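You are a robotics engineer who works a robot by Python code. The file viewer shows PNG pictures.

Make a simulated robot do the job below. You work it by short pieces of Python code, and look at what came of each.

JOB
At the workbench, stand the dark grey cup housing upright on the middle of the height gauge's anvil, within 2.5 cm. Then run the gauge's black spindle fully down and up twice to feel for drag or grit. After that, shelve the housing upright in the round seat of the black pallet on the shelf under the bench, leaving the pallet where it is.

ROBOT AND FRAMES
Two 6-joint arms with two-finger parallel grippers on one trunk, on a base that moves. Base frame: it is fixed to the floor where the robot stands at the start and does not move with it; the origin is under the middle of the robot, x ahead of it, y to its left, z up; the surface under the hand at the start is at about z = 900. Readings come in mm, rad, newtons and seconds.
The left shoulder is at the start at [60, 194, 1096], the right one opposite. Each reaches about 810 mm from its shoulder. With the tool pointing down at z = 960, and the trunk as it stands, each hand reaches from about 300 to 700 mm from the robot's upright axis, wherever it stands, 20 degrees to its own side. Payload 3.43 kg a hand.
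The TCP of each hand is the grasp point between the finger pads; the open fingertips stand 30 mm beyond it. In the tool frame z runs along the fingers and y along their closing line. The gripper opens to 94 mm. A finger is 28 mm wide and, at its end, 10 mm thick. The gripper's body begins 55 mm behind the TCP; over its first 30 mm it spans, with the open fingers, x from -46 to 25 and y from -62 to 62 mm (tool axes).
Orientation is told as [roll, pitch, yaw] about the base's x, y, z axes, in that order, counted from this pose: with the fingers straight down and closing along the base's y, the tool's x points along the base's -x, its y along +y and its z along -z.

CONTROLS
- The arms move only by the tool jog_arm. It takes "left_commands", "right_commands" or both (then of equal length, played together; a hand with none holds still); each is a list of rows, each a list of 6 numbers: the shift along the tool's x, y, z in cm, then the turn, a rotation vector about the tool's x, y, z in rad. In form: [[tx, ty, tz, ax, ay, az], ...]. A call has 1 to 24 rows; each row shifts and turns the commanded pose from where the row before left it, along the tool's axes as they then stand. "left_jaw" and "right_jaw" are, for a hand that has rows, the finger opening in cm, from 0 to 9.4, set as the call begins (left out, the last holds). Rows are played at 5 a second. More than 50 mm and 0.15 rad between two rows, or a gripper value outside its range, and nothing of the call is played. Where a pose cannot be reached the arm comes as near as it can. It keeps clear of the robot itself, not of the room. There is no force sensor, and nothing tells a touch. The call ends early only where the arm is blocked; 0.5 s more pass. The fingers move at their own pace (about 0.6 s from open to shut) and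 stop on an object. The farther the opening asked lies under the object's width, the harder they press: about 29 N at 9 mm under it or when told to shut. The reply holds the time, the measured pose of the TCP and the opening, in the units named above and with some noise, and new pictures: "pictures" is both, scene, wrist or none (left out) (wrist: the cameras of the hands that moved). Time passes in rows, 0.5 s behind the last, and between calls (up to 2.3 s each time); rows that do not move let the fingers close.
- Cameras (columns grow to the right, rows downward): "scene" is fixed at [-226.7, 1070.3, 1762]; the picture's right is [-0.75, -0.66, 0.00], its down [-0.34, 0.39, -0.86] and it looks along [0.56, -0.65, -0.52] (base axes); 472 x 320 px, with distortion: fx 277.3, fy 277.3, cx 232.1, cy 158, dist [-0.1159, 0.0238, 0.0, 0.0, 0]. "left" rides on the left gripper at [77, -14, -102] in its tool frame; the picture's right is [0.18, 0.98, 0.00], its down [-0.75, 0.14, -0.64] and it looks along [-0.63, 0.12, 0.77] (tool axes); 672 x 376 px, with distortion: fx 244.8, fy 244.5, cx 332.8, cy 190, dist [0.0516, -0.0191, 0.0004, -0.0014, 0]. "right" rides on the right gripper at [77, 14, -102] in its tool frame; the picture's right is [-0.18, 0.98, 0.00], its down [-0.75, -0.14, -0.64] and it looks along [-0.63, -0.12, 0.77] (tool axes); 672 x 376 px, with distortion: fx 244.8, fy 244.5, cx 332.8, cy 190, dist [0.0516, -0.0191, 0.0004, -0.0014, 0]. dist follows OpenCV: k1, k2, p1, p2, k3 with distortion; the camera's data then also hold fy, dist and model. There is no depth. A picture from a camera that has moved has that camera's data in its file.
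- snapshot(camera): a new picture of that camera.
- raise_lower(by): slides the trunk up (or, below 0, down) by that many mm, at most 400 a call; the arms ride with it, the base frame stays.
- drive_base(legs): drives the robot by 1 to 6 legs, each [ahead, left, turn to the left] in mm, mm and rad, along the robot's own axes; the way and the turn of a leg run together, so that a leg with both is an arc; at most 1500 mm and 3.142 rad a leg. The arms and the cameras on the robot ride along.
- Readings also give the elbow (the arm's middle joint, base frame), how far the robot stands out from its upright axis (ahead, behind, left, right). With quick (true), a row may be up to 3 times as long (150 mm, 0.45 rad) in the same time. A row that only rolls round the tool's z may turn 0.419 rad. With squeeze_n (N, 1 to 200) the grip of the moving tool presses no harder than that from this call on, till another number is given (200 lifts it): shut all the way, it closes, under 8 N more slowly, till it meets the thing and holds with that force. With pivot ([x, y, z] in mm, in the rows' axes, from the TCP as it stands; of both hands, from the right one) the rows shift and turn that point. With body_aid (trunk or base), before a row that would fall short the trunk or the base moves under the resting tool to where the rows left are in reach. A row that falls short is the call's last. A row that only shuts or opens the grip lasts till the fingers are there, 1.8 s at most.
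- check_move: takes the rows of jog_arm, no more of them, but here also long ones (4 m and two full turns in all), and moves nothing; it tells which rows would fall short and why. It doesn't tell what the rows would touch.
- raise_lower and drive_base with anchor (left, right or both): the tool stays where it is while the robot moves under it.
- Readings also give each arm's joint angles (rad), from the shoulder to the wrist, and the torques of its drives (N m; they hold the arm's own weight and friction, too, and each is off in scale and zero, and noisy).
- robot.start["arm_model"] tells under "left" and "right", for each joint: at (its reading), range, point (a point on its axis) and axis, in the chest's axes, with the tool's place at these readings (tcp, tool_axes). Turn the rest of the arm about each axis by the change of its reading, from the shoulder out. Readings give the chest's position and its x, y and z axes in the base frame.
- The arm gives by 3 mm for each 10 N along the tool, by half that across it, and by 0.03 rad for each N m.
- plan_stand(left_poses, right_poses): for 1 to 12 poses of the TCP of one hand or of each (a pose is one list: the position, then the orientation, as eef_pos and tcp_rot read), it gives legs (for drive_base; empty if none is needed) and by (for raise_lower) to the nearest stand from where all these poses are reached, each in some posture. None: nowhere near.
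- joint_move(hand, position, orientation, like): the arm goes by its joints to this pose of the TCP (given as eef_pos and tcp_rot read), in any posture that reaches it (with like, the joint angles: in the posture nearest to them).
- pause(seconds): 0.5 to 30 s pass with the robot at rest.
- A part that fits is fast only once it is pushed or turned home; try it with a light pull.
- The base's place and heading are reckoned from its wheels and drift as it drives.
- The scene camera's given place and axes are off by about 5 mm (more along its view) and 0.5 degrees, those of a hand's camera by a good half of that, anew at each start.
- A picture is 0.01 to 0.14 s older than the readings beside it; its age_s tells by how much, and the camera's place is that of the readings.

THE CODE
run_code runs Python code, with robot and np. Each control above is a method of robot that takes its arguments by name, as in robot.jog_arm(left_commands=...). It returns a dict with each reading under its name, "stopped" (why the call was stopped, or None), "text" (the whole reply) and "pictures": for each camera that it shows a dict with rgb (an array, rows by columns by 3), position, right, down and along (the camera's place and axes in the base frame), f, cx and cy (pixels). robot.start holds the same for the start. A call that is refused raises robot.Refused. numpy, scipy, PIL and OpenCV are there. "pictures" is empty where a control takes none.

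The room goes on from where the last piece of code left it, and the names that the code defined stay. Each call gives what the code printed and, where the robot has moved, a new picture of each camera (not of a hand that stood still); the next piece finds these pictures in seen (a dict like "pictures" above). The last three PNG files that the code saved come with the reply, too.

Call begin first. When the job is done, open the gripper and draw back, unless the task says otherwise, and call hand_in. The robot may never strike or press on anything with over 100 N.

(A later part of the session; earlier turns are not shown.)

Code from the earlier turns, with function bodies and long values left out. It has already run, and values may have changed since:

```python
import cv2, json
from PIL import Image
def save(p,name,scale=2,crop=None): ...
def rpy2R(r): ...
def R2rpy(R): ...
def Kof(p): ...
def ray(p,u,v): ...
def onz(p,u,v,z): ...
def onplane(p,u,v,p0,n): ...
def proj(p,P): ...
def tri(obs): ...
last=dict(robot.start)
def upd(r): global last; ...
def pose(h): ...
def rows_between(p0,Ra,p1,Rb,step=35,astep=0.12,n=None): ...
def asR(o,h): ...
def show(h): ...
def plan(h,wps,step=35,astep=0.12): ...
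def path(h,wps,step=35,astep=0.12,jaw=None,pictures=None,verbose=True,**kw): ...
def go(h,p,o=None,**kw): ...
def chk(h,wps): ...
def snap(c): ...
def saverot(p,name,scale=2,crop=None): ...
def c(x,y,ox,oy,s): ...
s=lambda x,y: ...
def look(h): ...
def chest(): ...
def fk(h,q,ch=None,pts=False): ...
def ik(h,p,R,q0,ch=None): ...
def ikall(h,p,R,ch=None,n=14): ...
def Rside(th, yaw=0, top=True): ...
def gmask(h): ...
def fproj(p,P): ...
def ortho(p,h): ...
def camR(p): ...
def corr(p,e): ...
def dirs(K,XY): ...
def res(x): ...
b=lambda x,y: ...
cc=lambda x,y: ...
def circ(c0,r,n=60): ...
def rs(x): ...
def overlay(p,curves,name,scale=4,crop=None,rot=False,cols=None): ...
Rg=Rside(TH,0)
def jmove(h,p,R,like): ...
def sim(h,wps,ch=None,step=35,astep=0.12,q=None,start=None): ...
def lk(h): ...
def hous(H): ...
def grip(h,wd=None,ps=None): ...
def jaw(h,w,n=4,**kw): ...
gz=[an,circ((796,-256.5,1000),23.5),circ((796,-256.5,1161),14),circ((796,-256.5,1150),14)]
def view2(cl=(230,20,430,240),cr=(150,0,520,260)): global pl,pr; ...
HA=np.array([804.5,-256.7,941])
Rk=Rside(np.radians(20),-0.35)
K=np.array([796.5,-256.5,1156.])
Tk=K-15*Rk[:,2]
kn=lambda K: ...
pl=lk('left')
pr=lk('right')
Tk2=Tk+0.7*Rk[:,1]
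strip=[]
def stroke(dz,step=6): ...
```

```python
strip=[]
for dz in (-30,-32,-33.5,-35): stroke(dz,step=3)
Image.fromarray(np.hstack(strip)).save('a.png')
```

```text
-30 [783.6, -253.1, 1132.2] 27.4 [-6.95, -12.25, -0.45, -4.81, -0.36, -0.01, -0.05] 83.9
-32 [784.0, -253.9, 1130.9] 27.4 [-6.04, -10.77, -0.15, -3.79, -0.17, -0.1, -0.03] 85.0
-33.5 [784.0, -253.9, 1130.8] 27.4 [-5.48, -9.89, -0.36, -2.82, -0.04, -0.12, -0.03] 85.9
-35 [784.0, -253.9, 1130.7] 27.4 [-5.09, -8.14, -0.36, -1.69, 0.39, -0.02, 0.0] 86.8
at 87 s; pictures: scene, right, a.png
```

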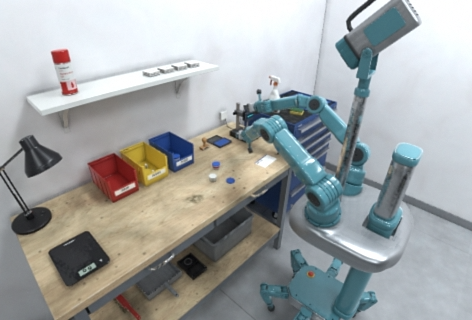

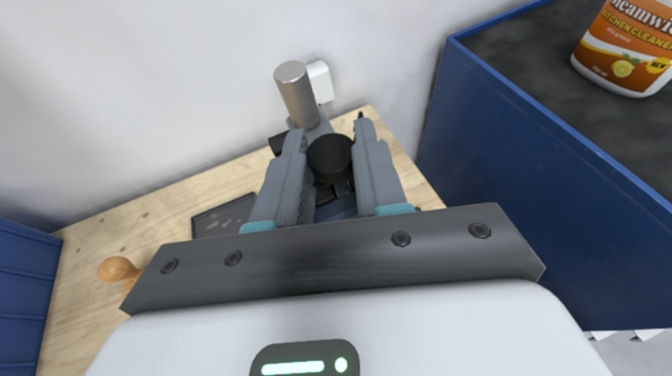

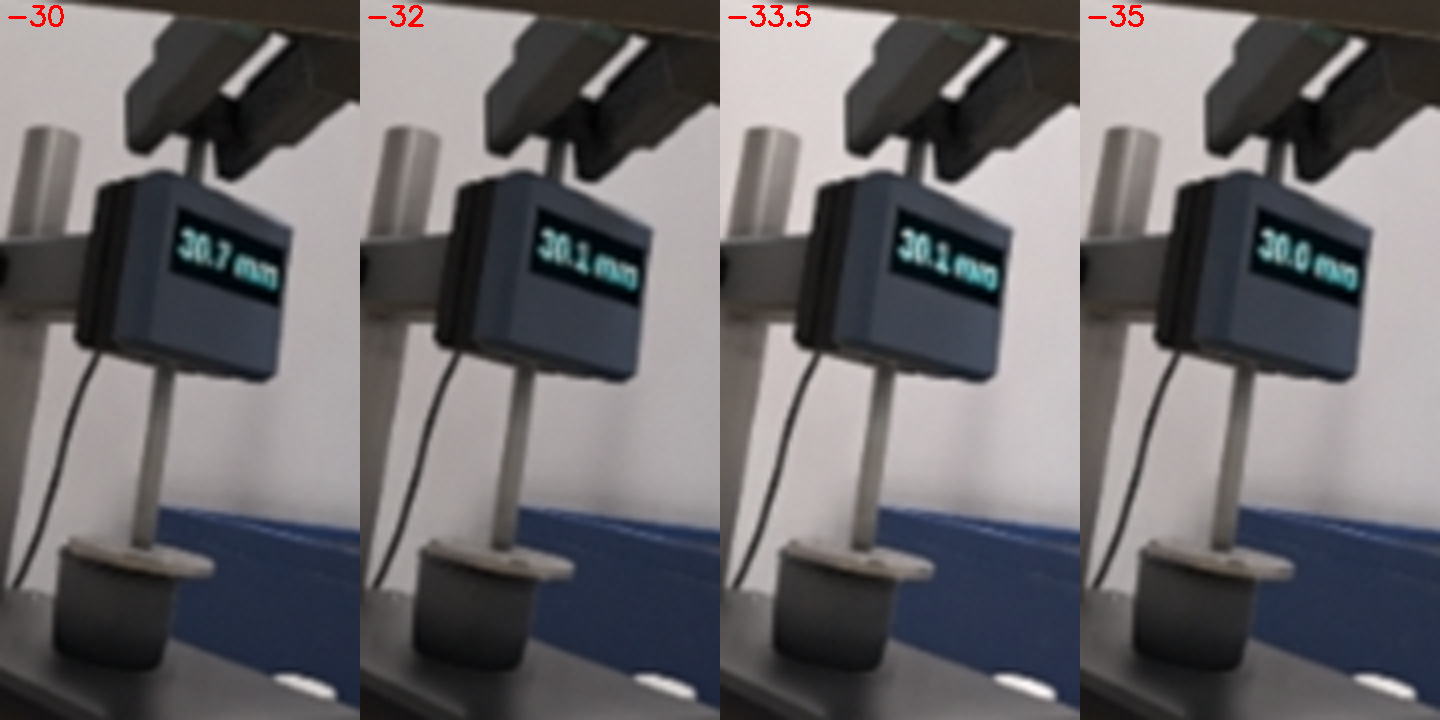

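```python
strip=[]
for dz in (-20,-8,0,2): stroke(dz,step=5)
Image.fromarray(np.hstack(strip)).save('a.png')
```

```text
-20 [783.5, -253.5, 1139.5] 27.4 [-8.23, -12.01, -0.44, -4.71, -0.34, 0.14, -0.02] 88.2
-8 [784.2, -253.9, 1151.3] 27.4 [-9.51, -11.94, -0.25, -4.88, -0.49, 0.75, -0.05] 89.6
0 [784.7, -253.3, 1160.7] 27.4 [-8.49, -12.6, -0.43, -4.91, -0.42, 0.41, -0.06] 90.8
2 [784.7, -253.3, 1160.7] 27.4 [-10.5, -15.06, -0.44, -7.22, -0.94, 0.77, 0.02] 91.6
at 92 s; pictures: scene, right, a.png
```

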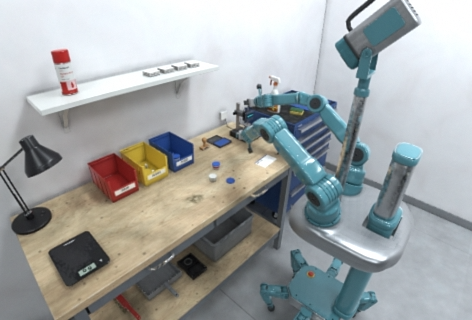

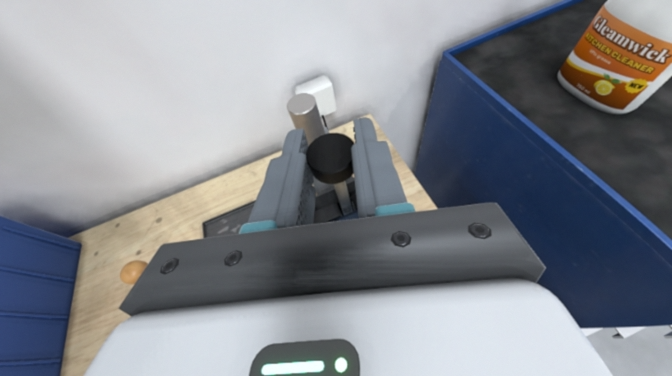

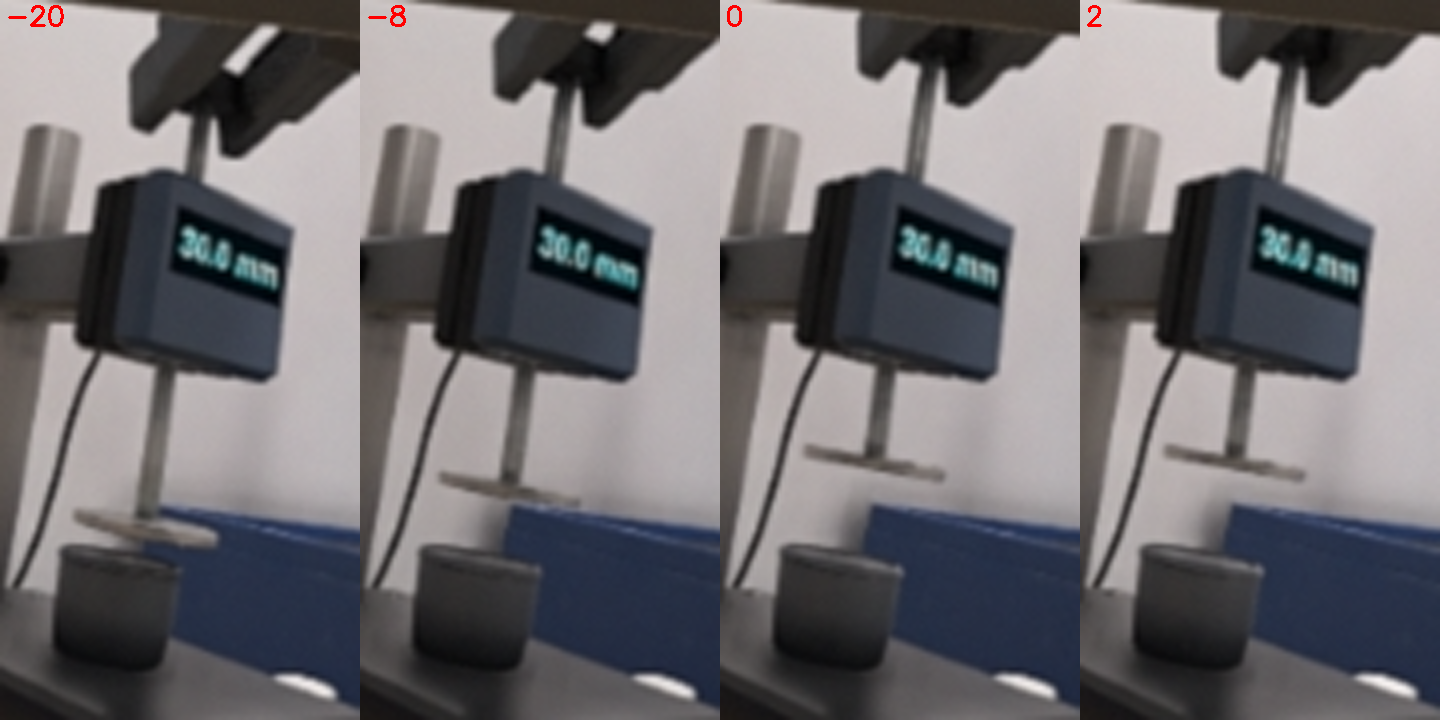

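```python
strip=[]
stroke(-15,step=5);stroke(-28,step=5);stroke(-34.5,step=2.5)
stroke(-15,step=5);stroke(1.5,step=4)
Image.fromarray(np.hstack(strip)).save('a.png')
```

```text
-15 [783.1, -252.7, 1146.2] 27.4 [-7.89, -11.7, -0.48, -5.24, -0.52, 0.55, -0.03] 93.3
-28 [783.7, -252.9, 1132.5] 27.4 [-8.34, -12.11, -0.13, -4.91, -0.36, 0.64, -0.01] 94.7
-34.5 [783.9, -253.3, 1129.6] 27.4 [-6.65, -8.77, -0.77, -2.35, 0.1, 0.54, 0.0] 96.0
-15 [782.9, -253.4, 1145.6] 27.4 [-8.1, -12.54, -0.18, -4.66, -0.39, 0.26, 0.01] 97.7
1.5 [784.1, -252.9, 1159.5] 27.4 [-10.36, -14.45, -0.31, -7.41, -0.88, 1.08, 0.0] 99.6
at 100 s; pictures: scene, a.png
```

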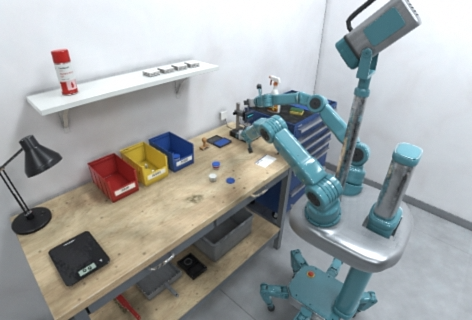

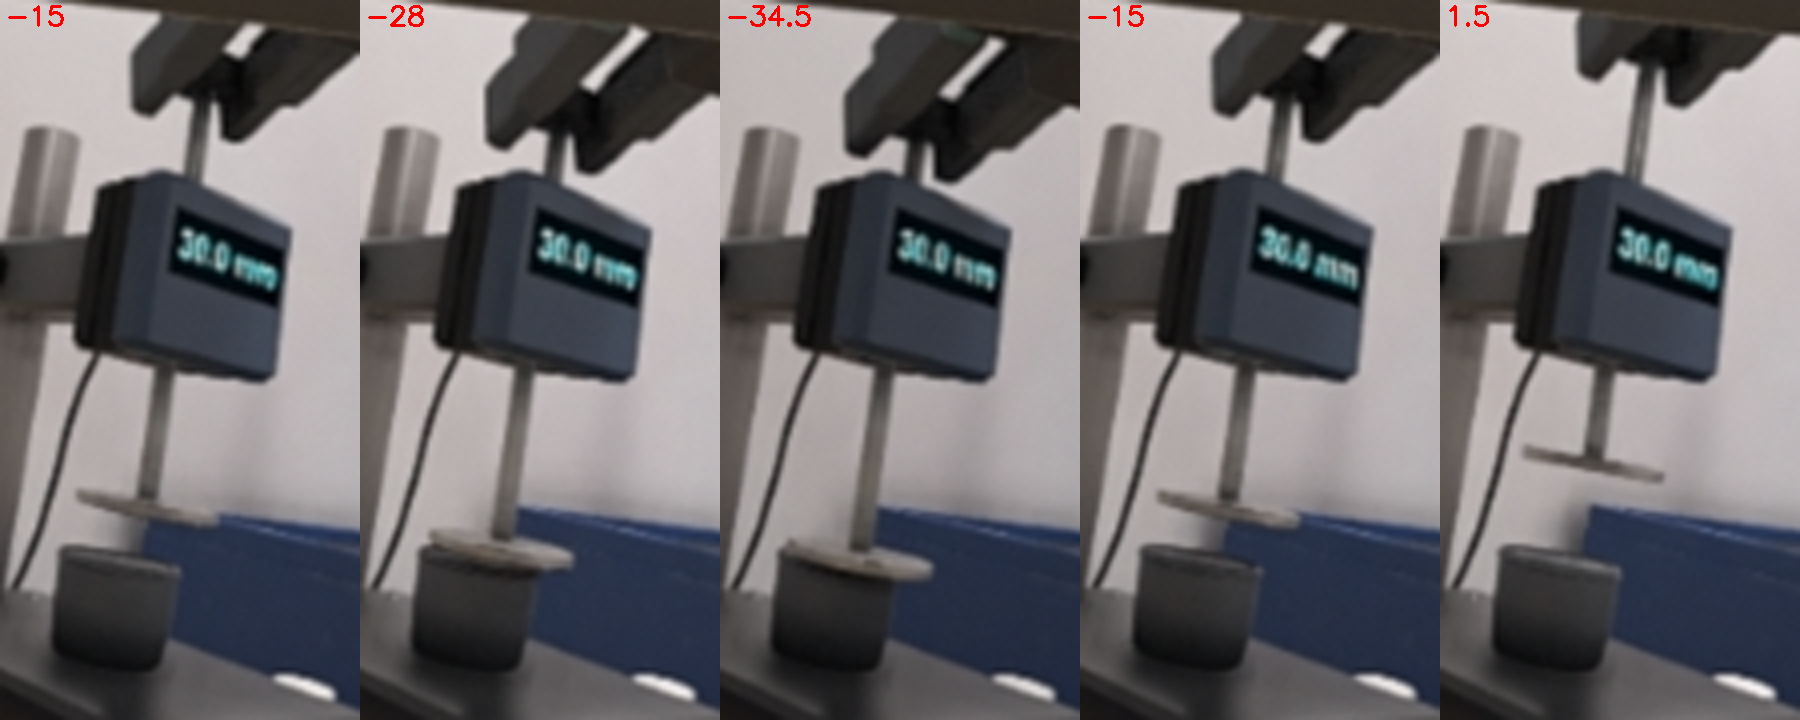

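```python
go('right',Tk2,Rk)
jaw('right',6.6,n=4)
path('right',[(Tk-75*Rk[:,2],Rk)],step=15)
upd(robot.pause(seconds=1))
pl=lk('left');S2=snap('scene')
overlay(pl,hous(HA)+gz,'a.png',4,(180,0,430,250),rot=True)
save(S2,'b.png',7,(110,190,300,320))
```

```text
right pos [784.1, -252.9, 1159.5] rot [0.002, 1.215, 2.793] w 27.4 | cmd [ 783.019 -252.324 1161.13 ] t 99.9
right pos [784.1, -252.6, 1159.9] rot [0.014, 1.223, 2.805] w 66.4 | cmd [ 783.019 -252.324 1161.13 ] t 101.0
right pos [719.1, -227.5, 1186.6] rot [0.014, 1.223, 2.805] w 66.4 | cmd [ 717.055 -227.5   1186.782] t 102.8
at 104 s; pictures: scene, right, a.png, b.png
```

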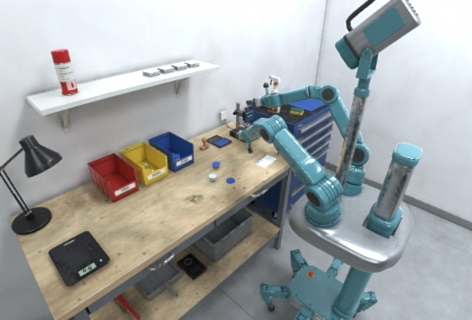

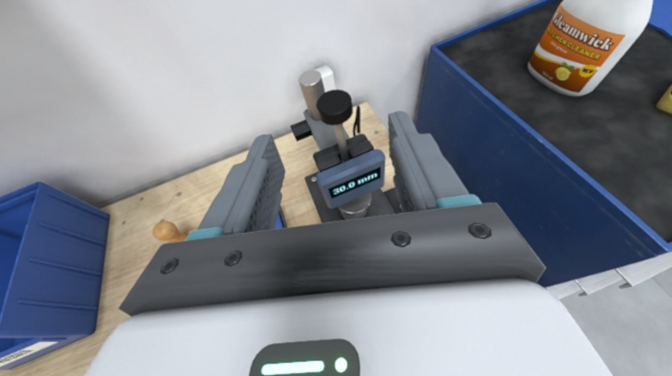

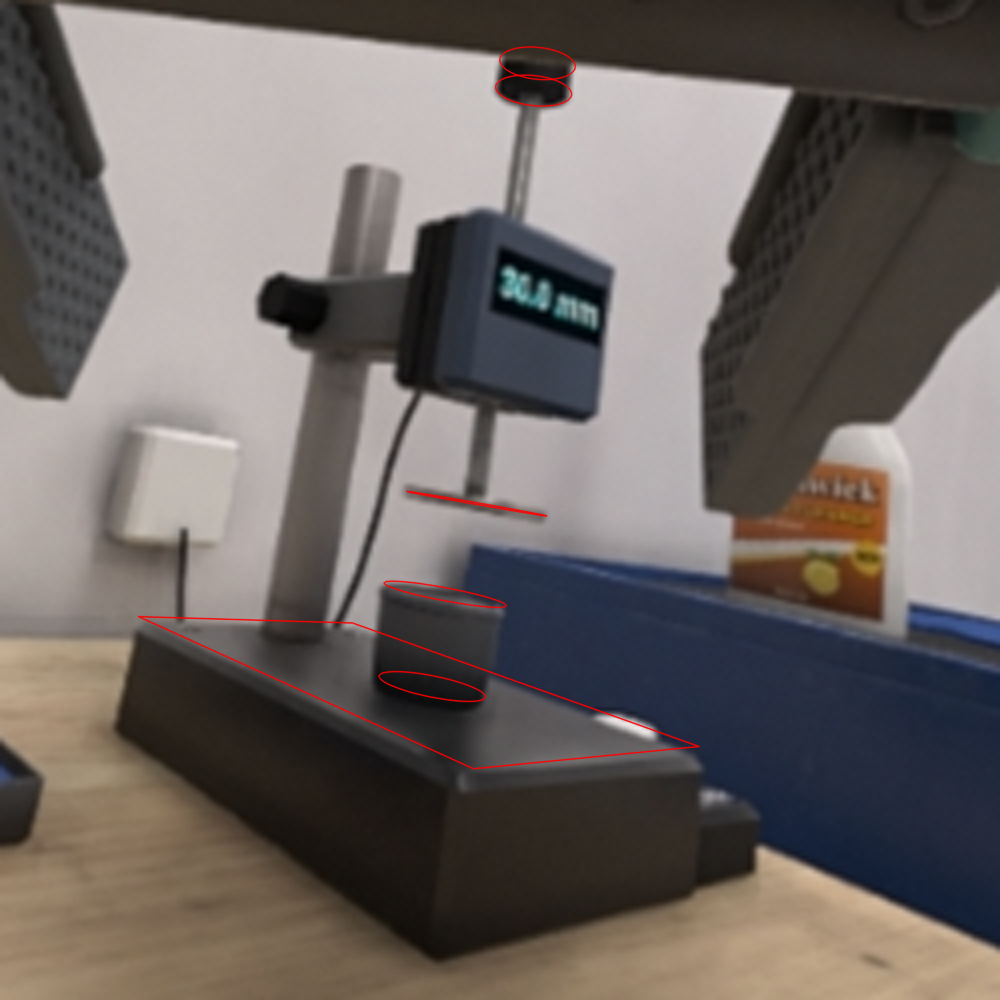

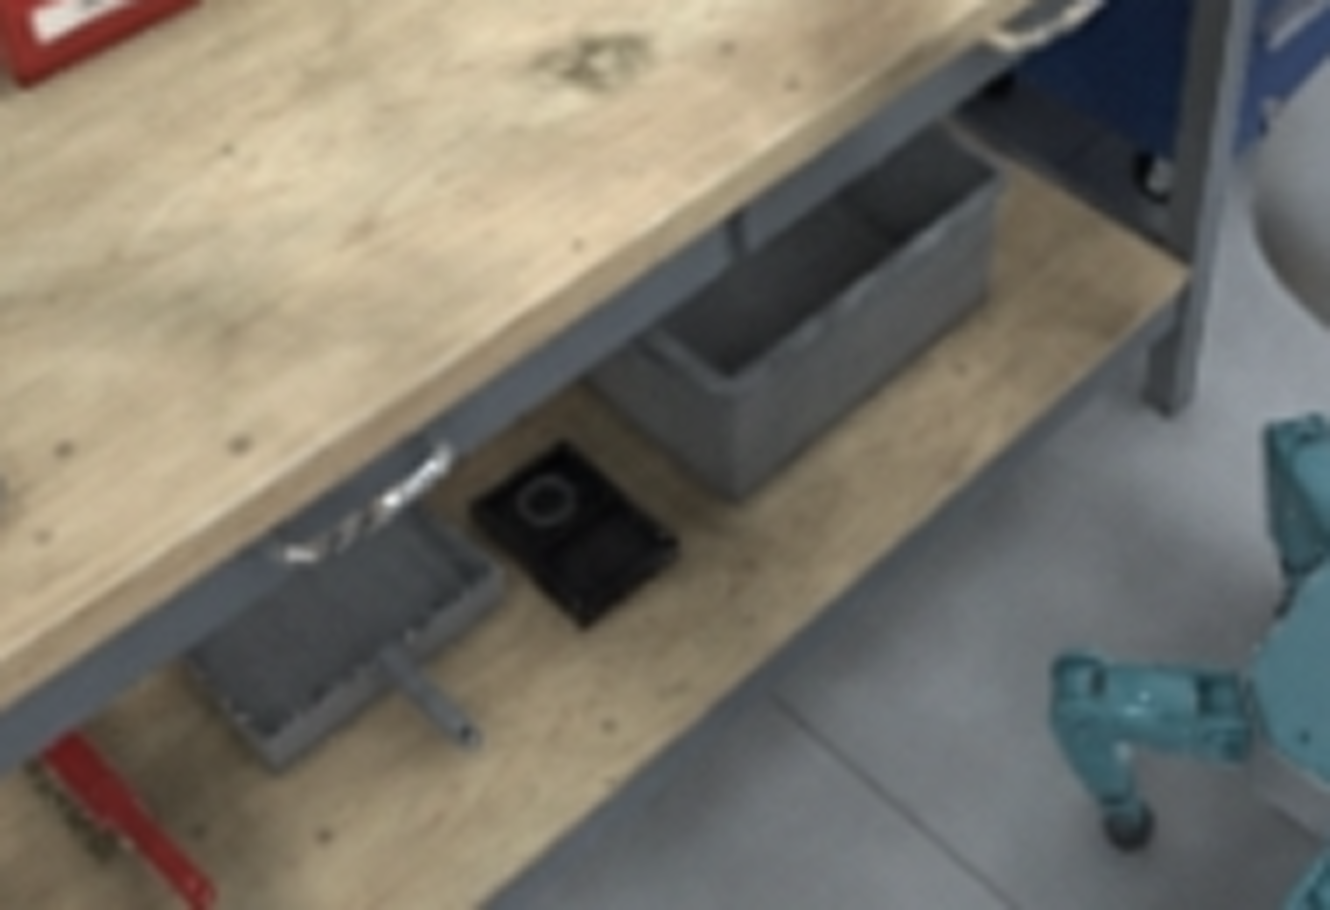

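```python
W=[((560,80,1070),(0,-0.7,-0.5)),((400,380,1060),(0,-0.2,0)),((280,480,1020),(0,-0.2,0)),((280,480,640),(0,-0.3,-0.2))]
sim('left',W);chk('left',W)
```

```text
[ 560.   80. 1070.] [-0.24  0.43  0.    1.9  -0.46  0.24  0.04] maxstep 1.04 err 0.0 elbow [ 223.  251. 1368.] wrist [ 444.  143. 1227.]
[ 400.  380. 1060.] [ 0.38  0.06  0.    1.99 -0.34  0.8  -0.21] maxstep 0.08 err 0.0 elbow [ 112.  321. 1387.] wrist [ 359.  380. 1261.]
[ 280.  480. 1020.] [ 0.91 -0.03  0.    2.11 -0.08  0.67 -0.89] maxstep 0.16 err 0.0 elbow [  77.  321. 1391.] wrist [ 239.  480. 1221.]
[280. 480. 640.] [ 1.16  1.08  0.    1.75  1.61  0.16 -3.  ] maxstep 0.78 err 12.2 elbow [ 179.  491. 1115.] wrist [226. 507. 836.]
left hand would fall short: row 11, 12 (row 11: joint 6 at its end (1 is at the shoulder); short by 25.0 mm and 0.017 rad; another posture of the arm reaches the last pose; with body_aid the robot looks for a place from which the rows are in reach)
at 104 s; pictures: scene
```

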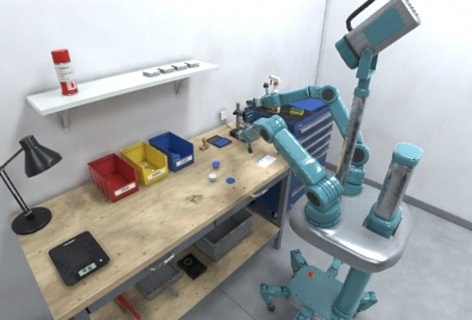

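```python
W=[((600,0,1060),(0,-0.6,-0.9)),((500,200,1060),(0,-0.2,-0.6)),((380,400,1060),(0,-0.1,-0.2)),((270,450,1020),(-0.2,-0.1,-0.1)),((270,450,680),(-0.35,-0.2,-0.1))]
sim('left',W,step=20,astep=.06);chk('left',W)
```

```text
[ 600.    0. 1060.] [-0.3   0.71  0.    1.45  0.04  0.59 -0.7 ] maxstep 0.30 err 0.0 elbow [ 286.  204. 1325.] wrist [ 528.   91. 1229.]
[ 500.  200. 1060.] [-0.07  0.37  0.    1.76 -0.32  0.88 -0.37] maxstep 0.04 err 0.0 elbow [ 210.  281. 1367.] wrist [ 466.  223. 1261.]
[ 380.  400. 1060.] [ 0.44  0.08  0.    1.92 -0.32  0.93 -0.49] maxstep 0.05 err 0.0 elbow [ 115.  325. 1384.] wrist [ 360.  404. 1264.]
[ 270.  450. 1020.] [ 0.89  0.02  0.    2.03 -0.03  0.93 -1.  ] maxstep 0.08 err 0.0 elbow [  88.  333. 1385.] wrist [ 254.  492. 1220.]
[270. 450. 680.] [ 1.14  0.99  0.    1.75  0.41  0.38 -1.68] maxstep 0.06 err 0.0 elbow [ 180.  488. 1144.] wrist [239. 524. 869.]
every row is in reach
at 104 s; pictures: scene
```

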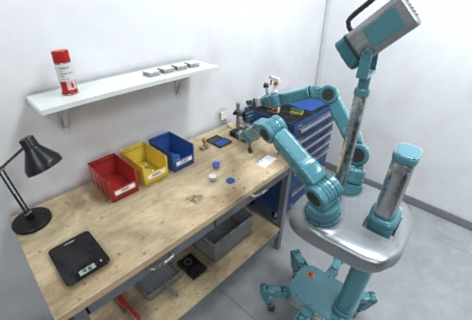

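```python
path('left',W[:1],step=15,astep=.05)
path('left',W[1:4],step=30)
pa=lk('left')
path('left',W[4:],step=30)
upd(robot.pause(seconds=0.5))
pu=lk('left');saverot(pu,'a.png',2);saverot(pa,'b.png',2)
```

```text
left pos [601.4, -0.4, 1058.4] rot [0.001, -0.604, -0.902] w 94.1 | cmd [ 600.    0. 1060.] t 106.9
left pos [270.9, 449.0, 1019.3] rot [-0.201, -0.102, -0.098] w 94.1 | cmd [ 270.  450. 1020.] t 111.6
left pos [271.7, 448.4, 678.5] rot [-0.35, -0.201, -0.097] w 94.1 | cmd [270. 450. 680.] t 114.7
at 115 s; pictures: scene, left, a.png, b.png
```

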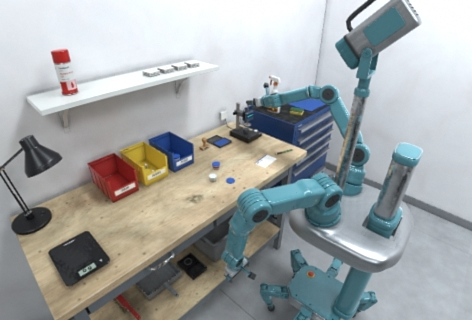

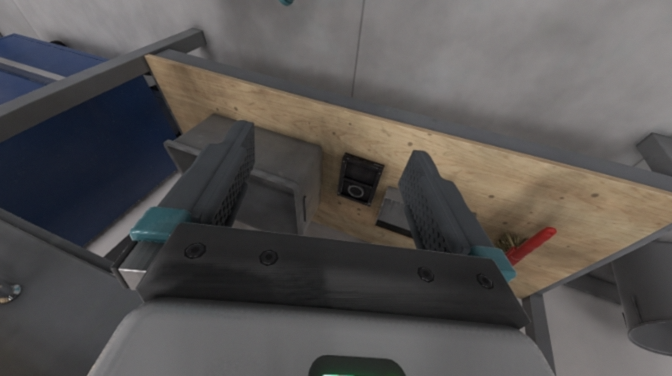

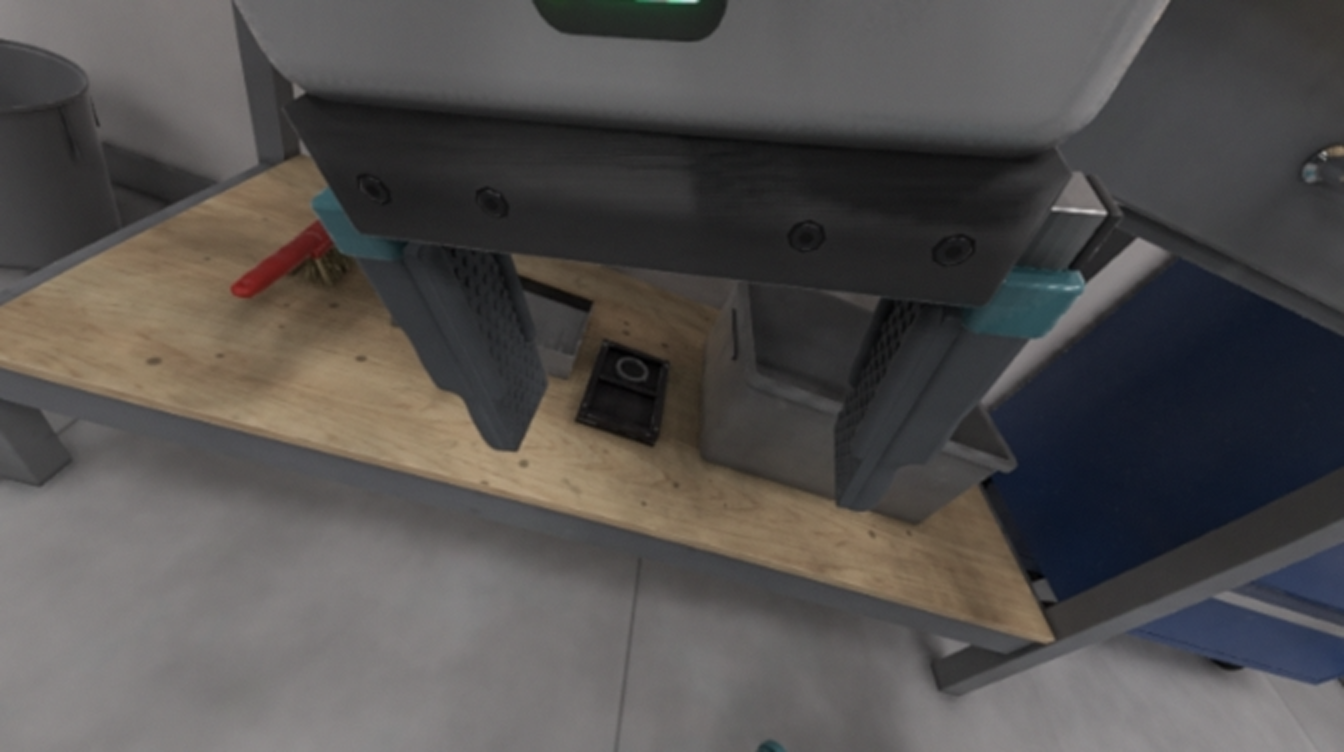

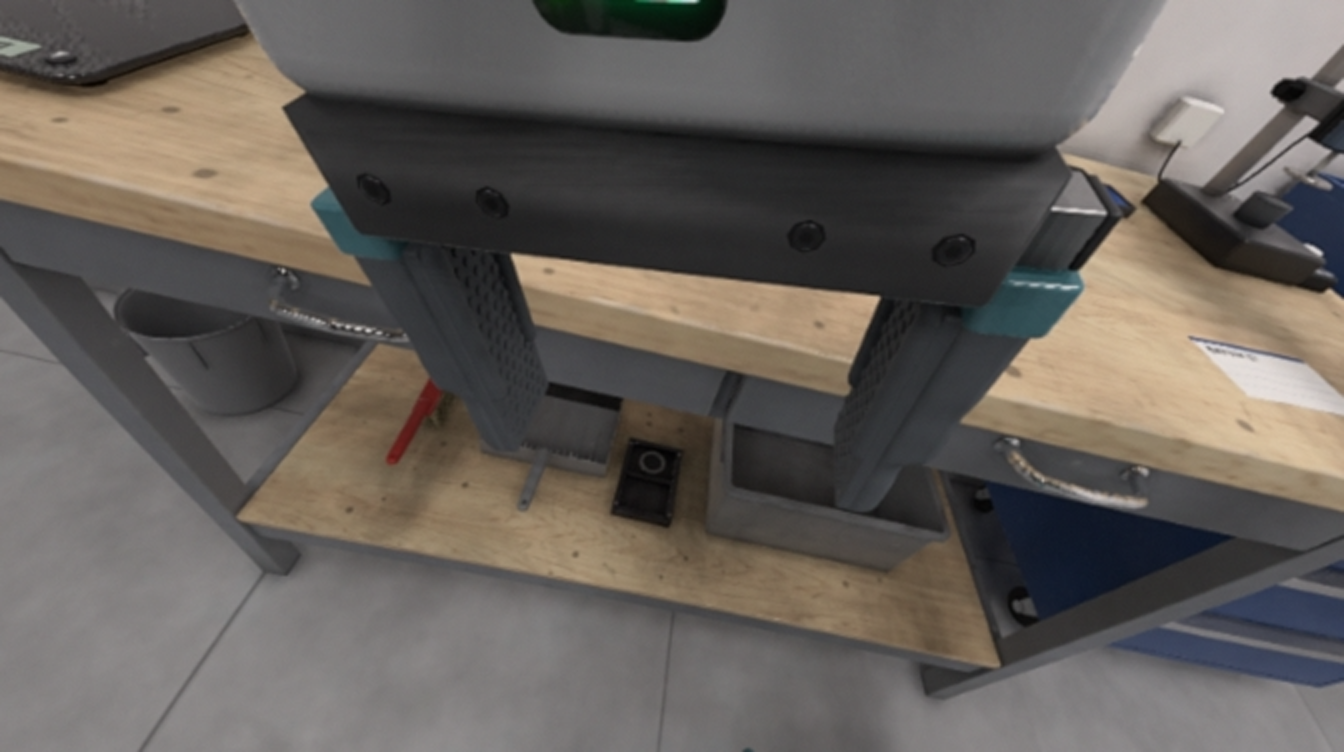

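```python
def rr(p,x,y): return (p,*c(1343-x,751-y,0,0,2))
s2=lambda x,y:(S2,*c(x,y,110,190,7))
print('seat',tri([rr(pu,632,369),rr(pa,652,461),s2(545,499)]))
print('pal FL',tri([rr(pu,577,422),rr(pa,612,514),s2(585,628)]))
print('pal FR',tri([rr(pu,654,446),rr(pa,670,526),s2(680,552)]))
print('tote FLb',tri([rr(pu,703,458),rr(pa,708,531),s2(738,498)]))
print('shelf FR',tri([rr(pu,1054,641),rr(pa,1000,667),s2(1188,272)]))
print('knot',tri([rr(pu,524,464),rr(pa,576,554),s2(608,724)]))
print('tote FLtop',tri([rr(pu,749,385),rr(pa,724,494),s2(730,388)]))
print('foot',onz(*rr(pu,955,695),0),onz(*rr(pu,40,486),0))
print('drawer bottom',onplane(*rr(pa,715,415),(450,0,0),(1,0,0)),onplane(*rr(pu,1340,330),(450,0,0),(1,0,0)),onplane(*rr(pu,1125,222),(450,0,0),(1,0,0)))
W=[((330,430,600),(-0.35,-0.35,-0.1)),((400,400,520),(-0.4,-0.45,-0.1))]
sim('left',W,step=20,astep=.06)
```

```text
seat (array([767.947, 372.27 , 248.929]), [1.4, 6.6, 8.0])
pal FL (array([642.55 , 436.294, 235.436]), [2.7, 6.0, 8.6])
pal FR (array([638.78 , 320.897, 232.714]), [2.7, 6.0, 8.7])
tote FLb (array([638.175, 244.998, 237.5  ]), [3.8, 5.6, 9.3])
shelf FR (array([ 470.003, -274.678,  255.44 ]), [5.3, 4.8, 9.5])
knot (array([556.407, 487.442, 234.817]), [4.2, 5.6, 9.7])
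tote FLtop (array([626.958, 256.604, 404.734]), [4.2, 10.2, 13.2])
foot [ 469.938 -327.962    0.   ] [ 525.98  1027.367    0.   ]
drawer bottom [450.    383.169 797.817] [450.     11.192 731.59 ] [450.    205.411 734.697]
[330. 430. 600.] [ 1.09  1.28  0.    1.47  0.78  0.4  -2.03] maxstep 0.07 err 0.0 elbow [ 207.  476. 1055.] wrist [271. 507. 781.]
[400. 400. 520.] [ 1.    1.65  0.    0.93  0.73  0.58 -1.89] maxstep 0.12 err 0.0 elbow [230. 422. 949.] wrist [326. 488. 690.]
at 115 s; pictures: none, as the robot has not moved
```

```python
path('left',W,step=20,astep=.06)
upd(robot.pause(seconds=0.5))
pu2=lk('left');saverot(pu2,'a.png',2)
uv=fproj(pu2,np.array([[730,375,240.]]))[0].astype(int);print(uv)
cr=(uv[0]-55,uv[1]-50,uv[0]+55,uv[1]+50)
im=pu2['rgb'][cr[1]:cr[3],cr[0]:cr[2]];im=(255*(im/255.)**0.55).astype(np.uint8);save(im[::-1,::-1].copy(),'b.png',9)
```

```text
left pos [401.6, 399.2, 517.7] rot [-0.4, -0.452, -0.1] w 94.1 | cmd [400. 400. 520.] t 118.9
[389 153]
at 119 s; pictures: scene, left, a.png, b.png
```

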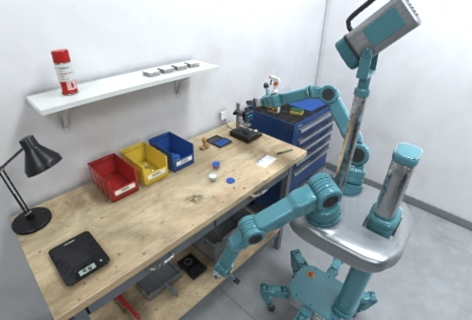

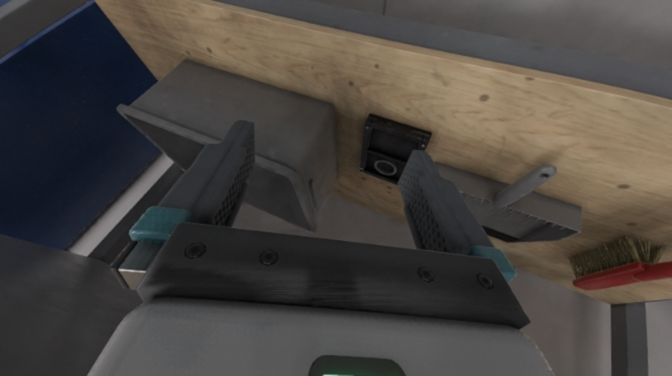

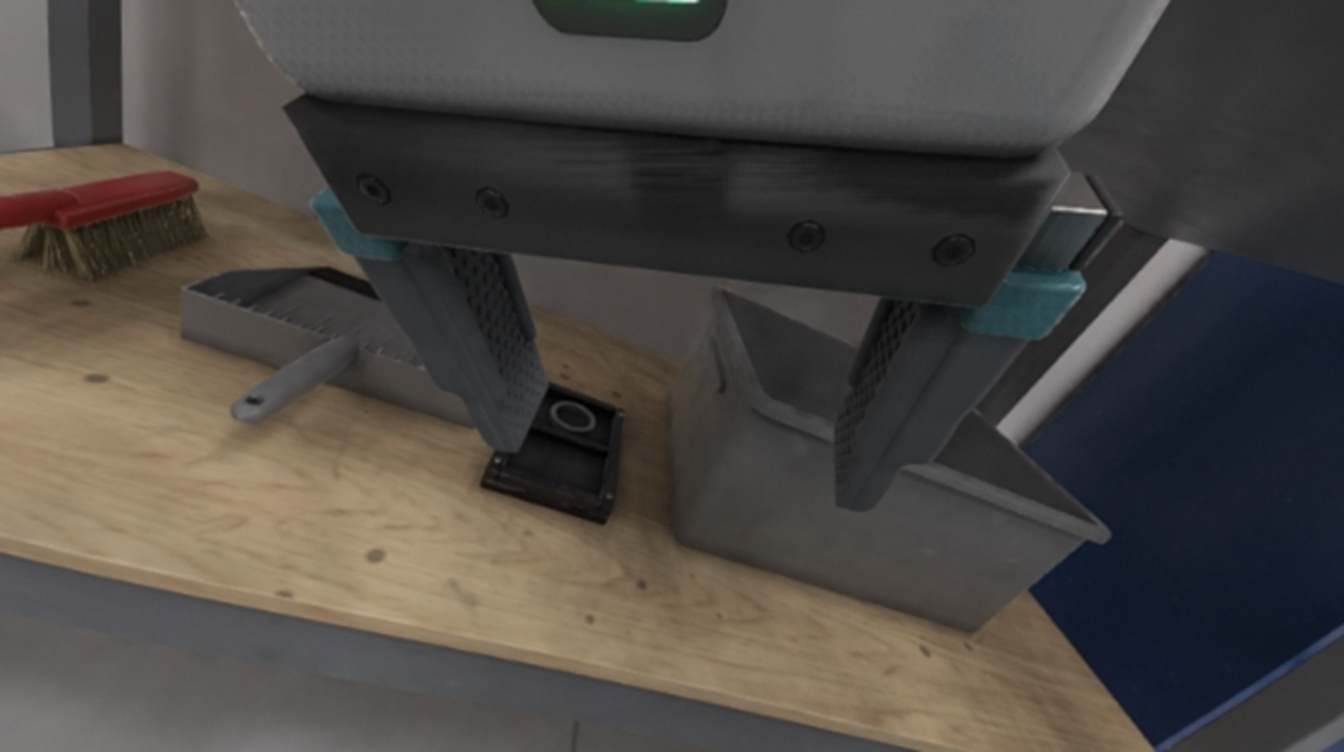

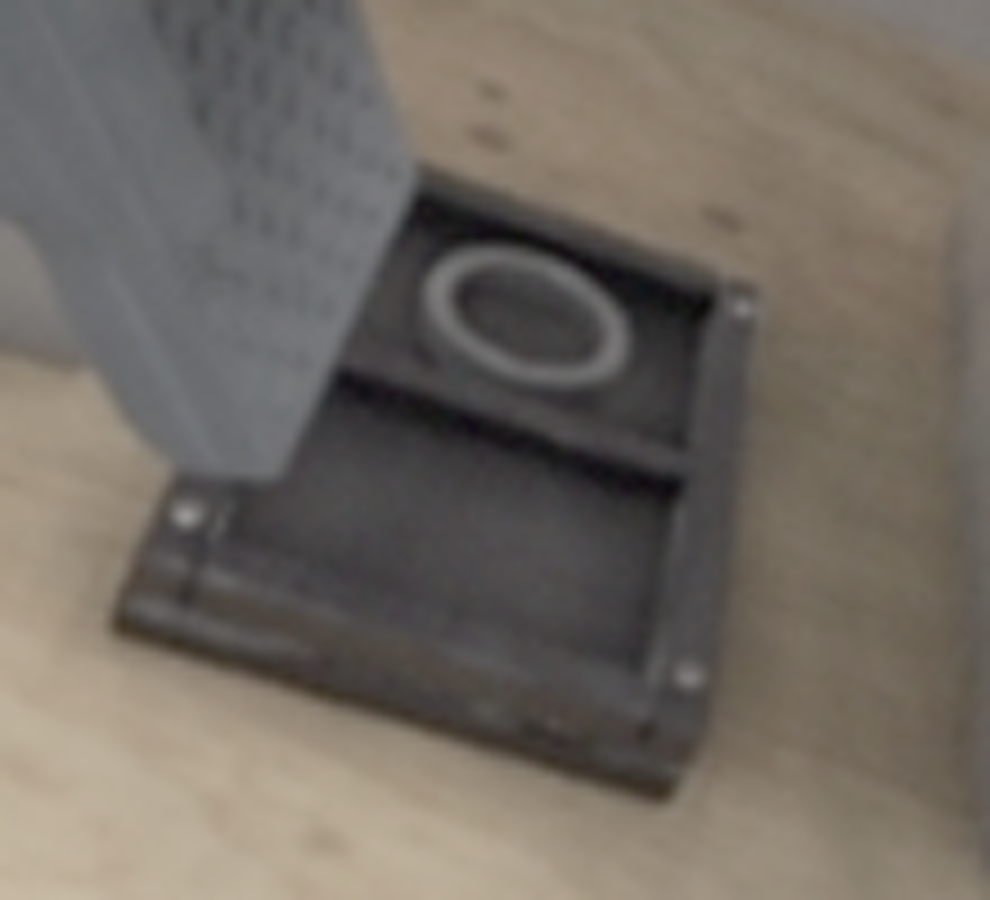

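```python
def gsave(p,P,name,hw=45,hh=45,sc=10,rot=False,g=0.55):
    uv=fproj(p,np.array([P],float))[0].astype(int);cr=(uv[0]-hw,uv[1]-hh,uv[0]+hw,uv[1]+hh)
    im=p['rgb'][cr[1]:cr[3],cr[0]:cr[2]];im=(255*(im/255.)**g).astype(np.uint8)
    save(im[::-1,::-1].copy() if rot else im,name,sc)
    W_,H_=2*hw*sc,2*hh*sc
    return (lambda x,y:(p,*c(W_-1-x,H_-1-y,cr[0],cr[1],sc))) if rot else (lambda x,y:(p,*c(x,y,cr[0],cr[1],sc)))
f2=gsave(pu2,(730,375,240),'c.png',55,50,9,True)
f1=gsave(pu,(730,375,240),'a.png',35,35,12,True)
f0=gsave(pa,(730,375,240),'b.png',30,30,14,True)
print('knot',tri([rr(pu,524,464),rr(pa,576,554),rr(pu2,375,555)]))
print('knot',tri([rr(pu,676,485),rr(pu2,641,584)]))
print('seat',tri([rr(pu,632,369),rr(pa,652,461),f2(527,315)]))
```

```text
knot (array([546.345, 487.995, 242.984]), [0.8, 1.0, 1.1])
knot (array([571.055, 289.2  , 241.534]), [0.2, 0.2])
seat (array([751.049, 375.293, 262.238]), [0.4, 0.2, 0.3])
at 119 s; pictures: c.png, a.png, b.png
```

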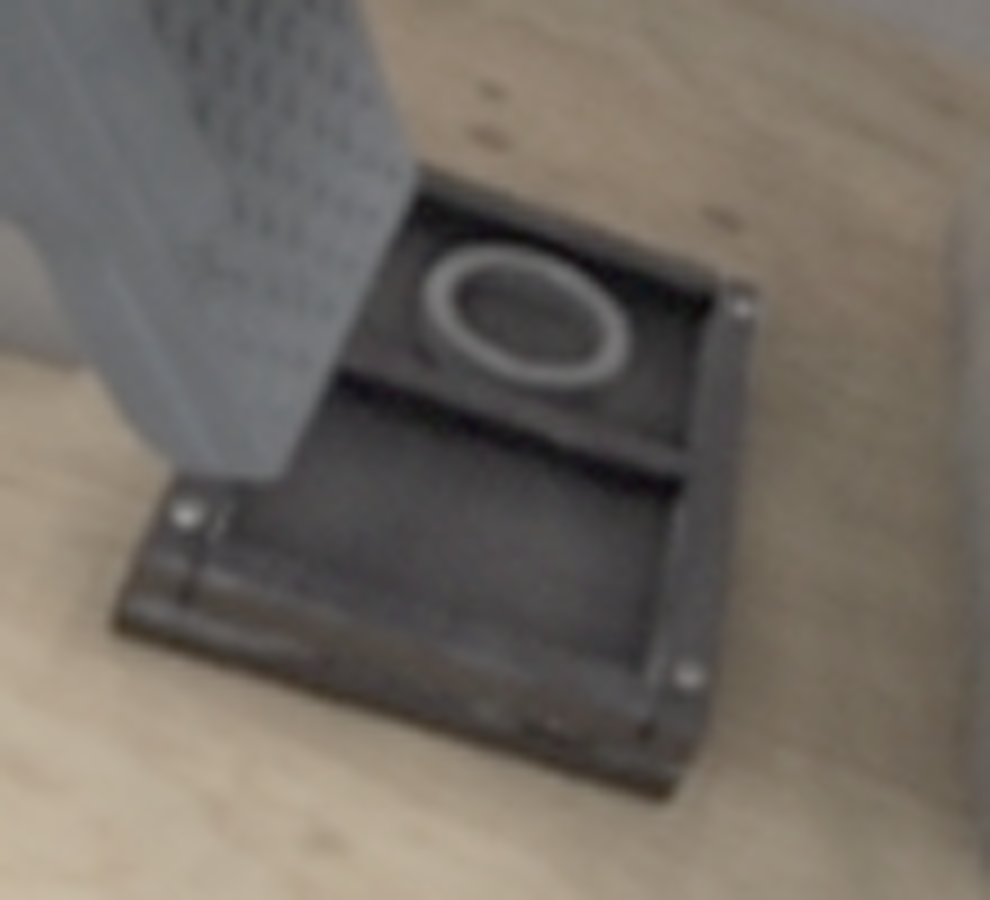

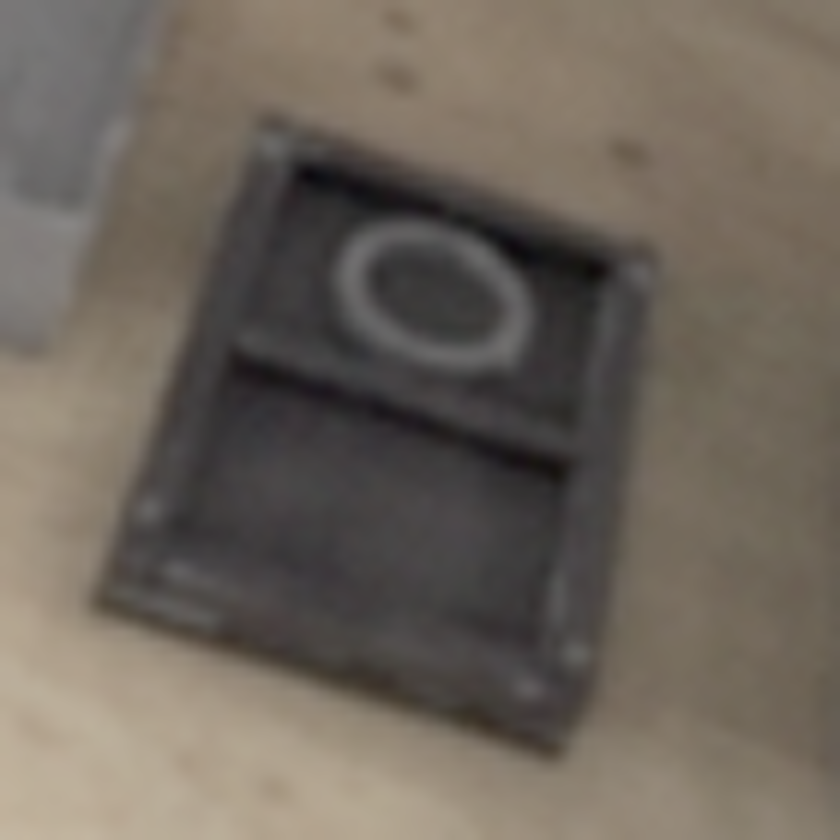

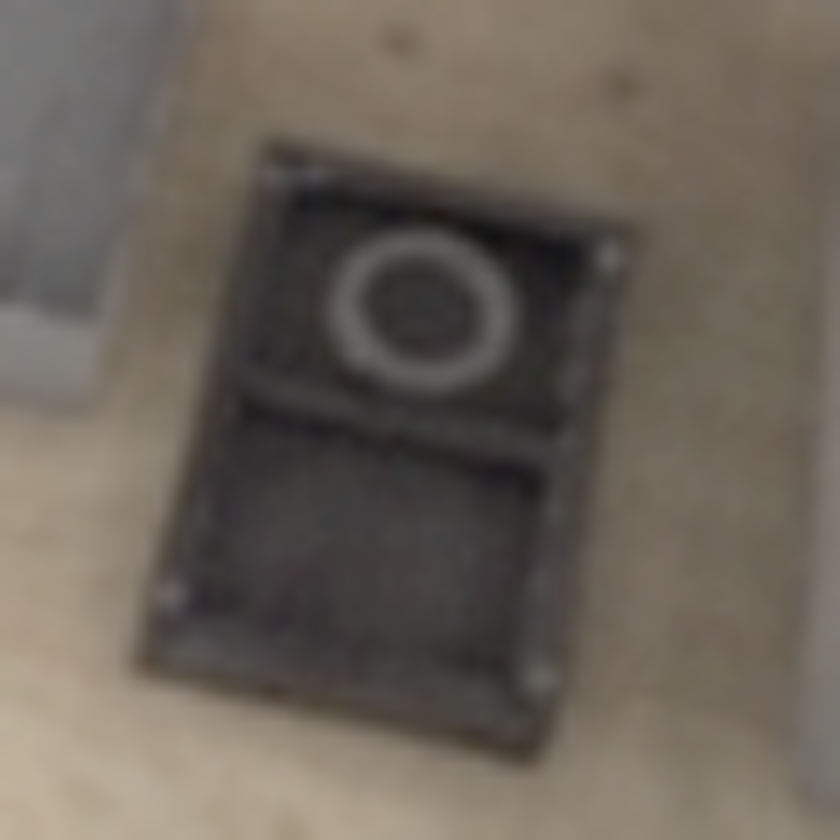

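```python
print('screw FL',tri([f2(186,513),f1(150,510),f0(168,593)]))
print('screw FR',tri([f2(690,675),f1(574,652),f0(540,680)]))
print('screw BR',tri([f2(742,307),f1(636,272),f0(610,253)]))
print('corner FL',tri([f2(112,625),f1(92,605),f0(135,672)]))
print('corner FR',tri([f2(672,803),f1(560,762),f0(535,772)]))
print('div R',tri([f2(685,475),f1(575,450),f0(545,455)]))
print('knot back',tri([f2(720,215),f1(628,152),f0(622,85)]))
for q in ((422,295),(632,340),(440,297),(612,338)): print(onz(*f2(*q),262))
print('tote FLtop',tri([rr(pu,749,385),rr(pa,724,494),rr(pu2,752,405)]))
print('tote FLb',tri([rr(pu,703,458),rr(pa,708,531),rr(pu2,678,543)]))
print('tote BLtop',onz(*rr(pu2,715,288),410))
print('pan handle',tri([rr(pa,524,505),rr(pu2,245,410)]))
print('shelf edge',onz(*rr(pu2,0,540),242),onz(*rr(pu2,900,742),242),onz(*rr(pu,1054,641),242))
```

```text
screw FL (array([643.507, 435.159, 267.91 ]), [0.4, 0.5, 0.2])
screw FR (array([635.67 , 331.878, 268.498]), [0.9, 0.5, 0.4])
screw BR (array([776.521, 321.829, 268.331]), [1.0, 0.9, 0.2])
corner FL (array([629.714, 440.503, 248.136]), [0.4, 0.7, 1.1])
corner FR (array([618.48 , 328.056, 250.28 ]), [0.8, 0.2, 0.7])
div R (array([707.468, 334.078, 263.117]), [1.8, 0.6, 1.4])
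knot back (array([857.445, 319.302, 245.555]), [0.3, 0.6, 0.9])
[746.678 400.889 262.   ]
[755.311 347.885 262.   ]
[748.142 396.622 262.   ]
[753.479 353.071 262.   ]
tote FLtop (array([607.723, 266.391, 417.858]), [3.1, 0.8, 2.4])
tote FLb (array([631.461, 247.098, 238.463]), [0.6, 0.9, 1.0])
tote BLtop [942.939 236.533 410.   ]
pan handle (array([591.943, 592.717, 299.188]), [2.6, 2.6])
shelf edge [509.942 658.951 242.   ] [481.094  66.62  242.   ] [ 471.564 -290.304  242.   ]
at 119 s; pictures: none, as the robot has not moved
```

```python
W=[((330,430,600),(-0.35,-0.35,-0.1)),((270,450,680),(-0.35,-0.2,-0.1)),((250,480,950),(-0.2,-0.1,-0.1))]
path('left',W,step=30)
W2=[((220,540,1000),(0,0,1.3))]
sim('left',W2+[((220,540,1000),(0,0,2.6))])
path('left',W2,astep=0.14);p1=lk('left')
go('left',(220,540,1000),(0,0,2.6),astep=0.14);p2=lk('left')
for p,n in((p1,'a.png'),(p2,'b.png')):
    sq=lambda x0,x1,y0,y1:np.array([(x,y0,0) for x in np.linspace(x0,x1,20)]+[(x1,y,0) for y in np.linspace(y0,y1,20)]+[(x,y1,0) for x in np.linspace(x1,x0,20)]+[(x0,y,0) for y in np.linspace(y1,y0,20)])
    P=sq(-560,310,-360,870);uv=fproj(p,P);im=p['rgb'].copy()
    for u,v in uv:
        if u>-900: cv2.circle(im,(int(u),int(v)),2,(255,0,0),-1)
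    save(im[::-1,::-1].copy(),n,2)
```

```text
left pos [250.6, 480.3, 947.8] rot [-0.204, -0.105, -0.099] w 94.1 | cmd [250. 480. 950.] t 123.5
[ 220.  540. 1000.] [ 1.07  0.08  0.    1.95 -0.23  0.81  0.37] maxstep 0.13 err 0.0 elbow [  91.  352. 1374.] wrist [ 220.  540. 1205.]
[ 220.  540. 1000.] [ 1.07  0.08  0.    1.95 -0.23  0.81  1.67] maxstep 0.12 err 0.0 elbow [  91.  352. 1374.] wrist [ 220.  540. 1205.]
left pos [220.6, 540.4, 998.4] rot [-0.005, 0.002, 1.299] w 94.1 | cmd [ 220.  540. 1000.] t 126.2
left pos [220.5, 540.5, 998.5] rot [-0.001, 0.001, 2.603] w 94.1 | cmd [ 220.  540. 1000.] t 128.6
at 129 s; pictures: scene, left, a.png, b.png
```

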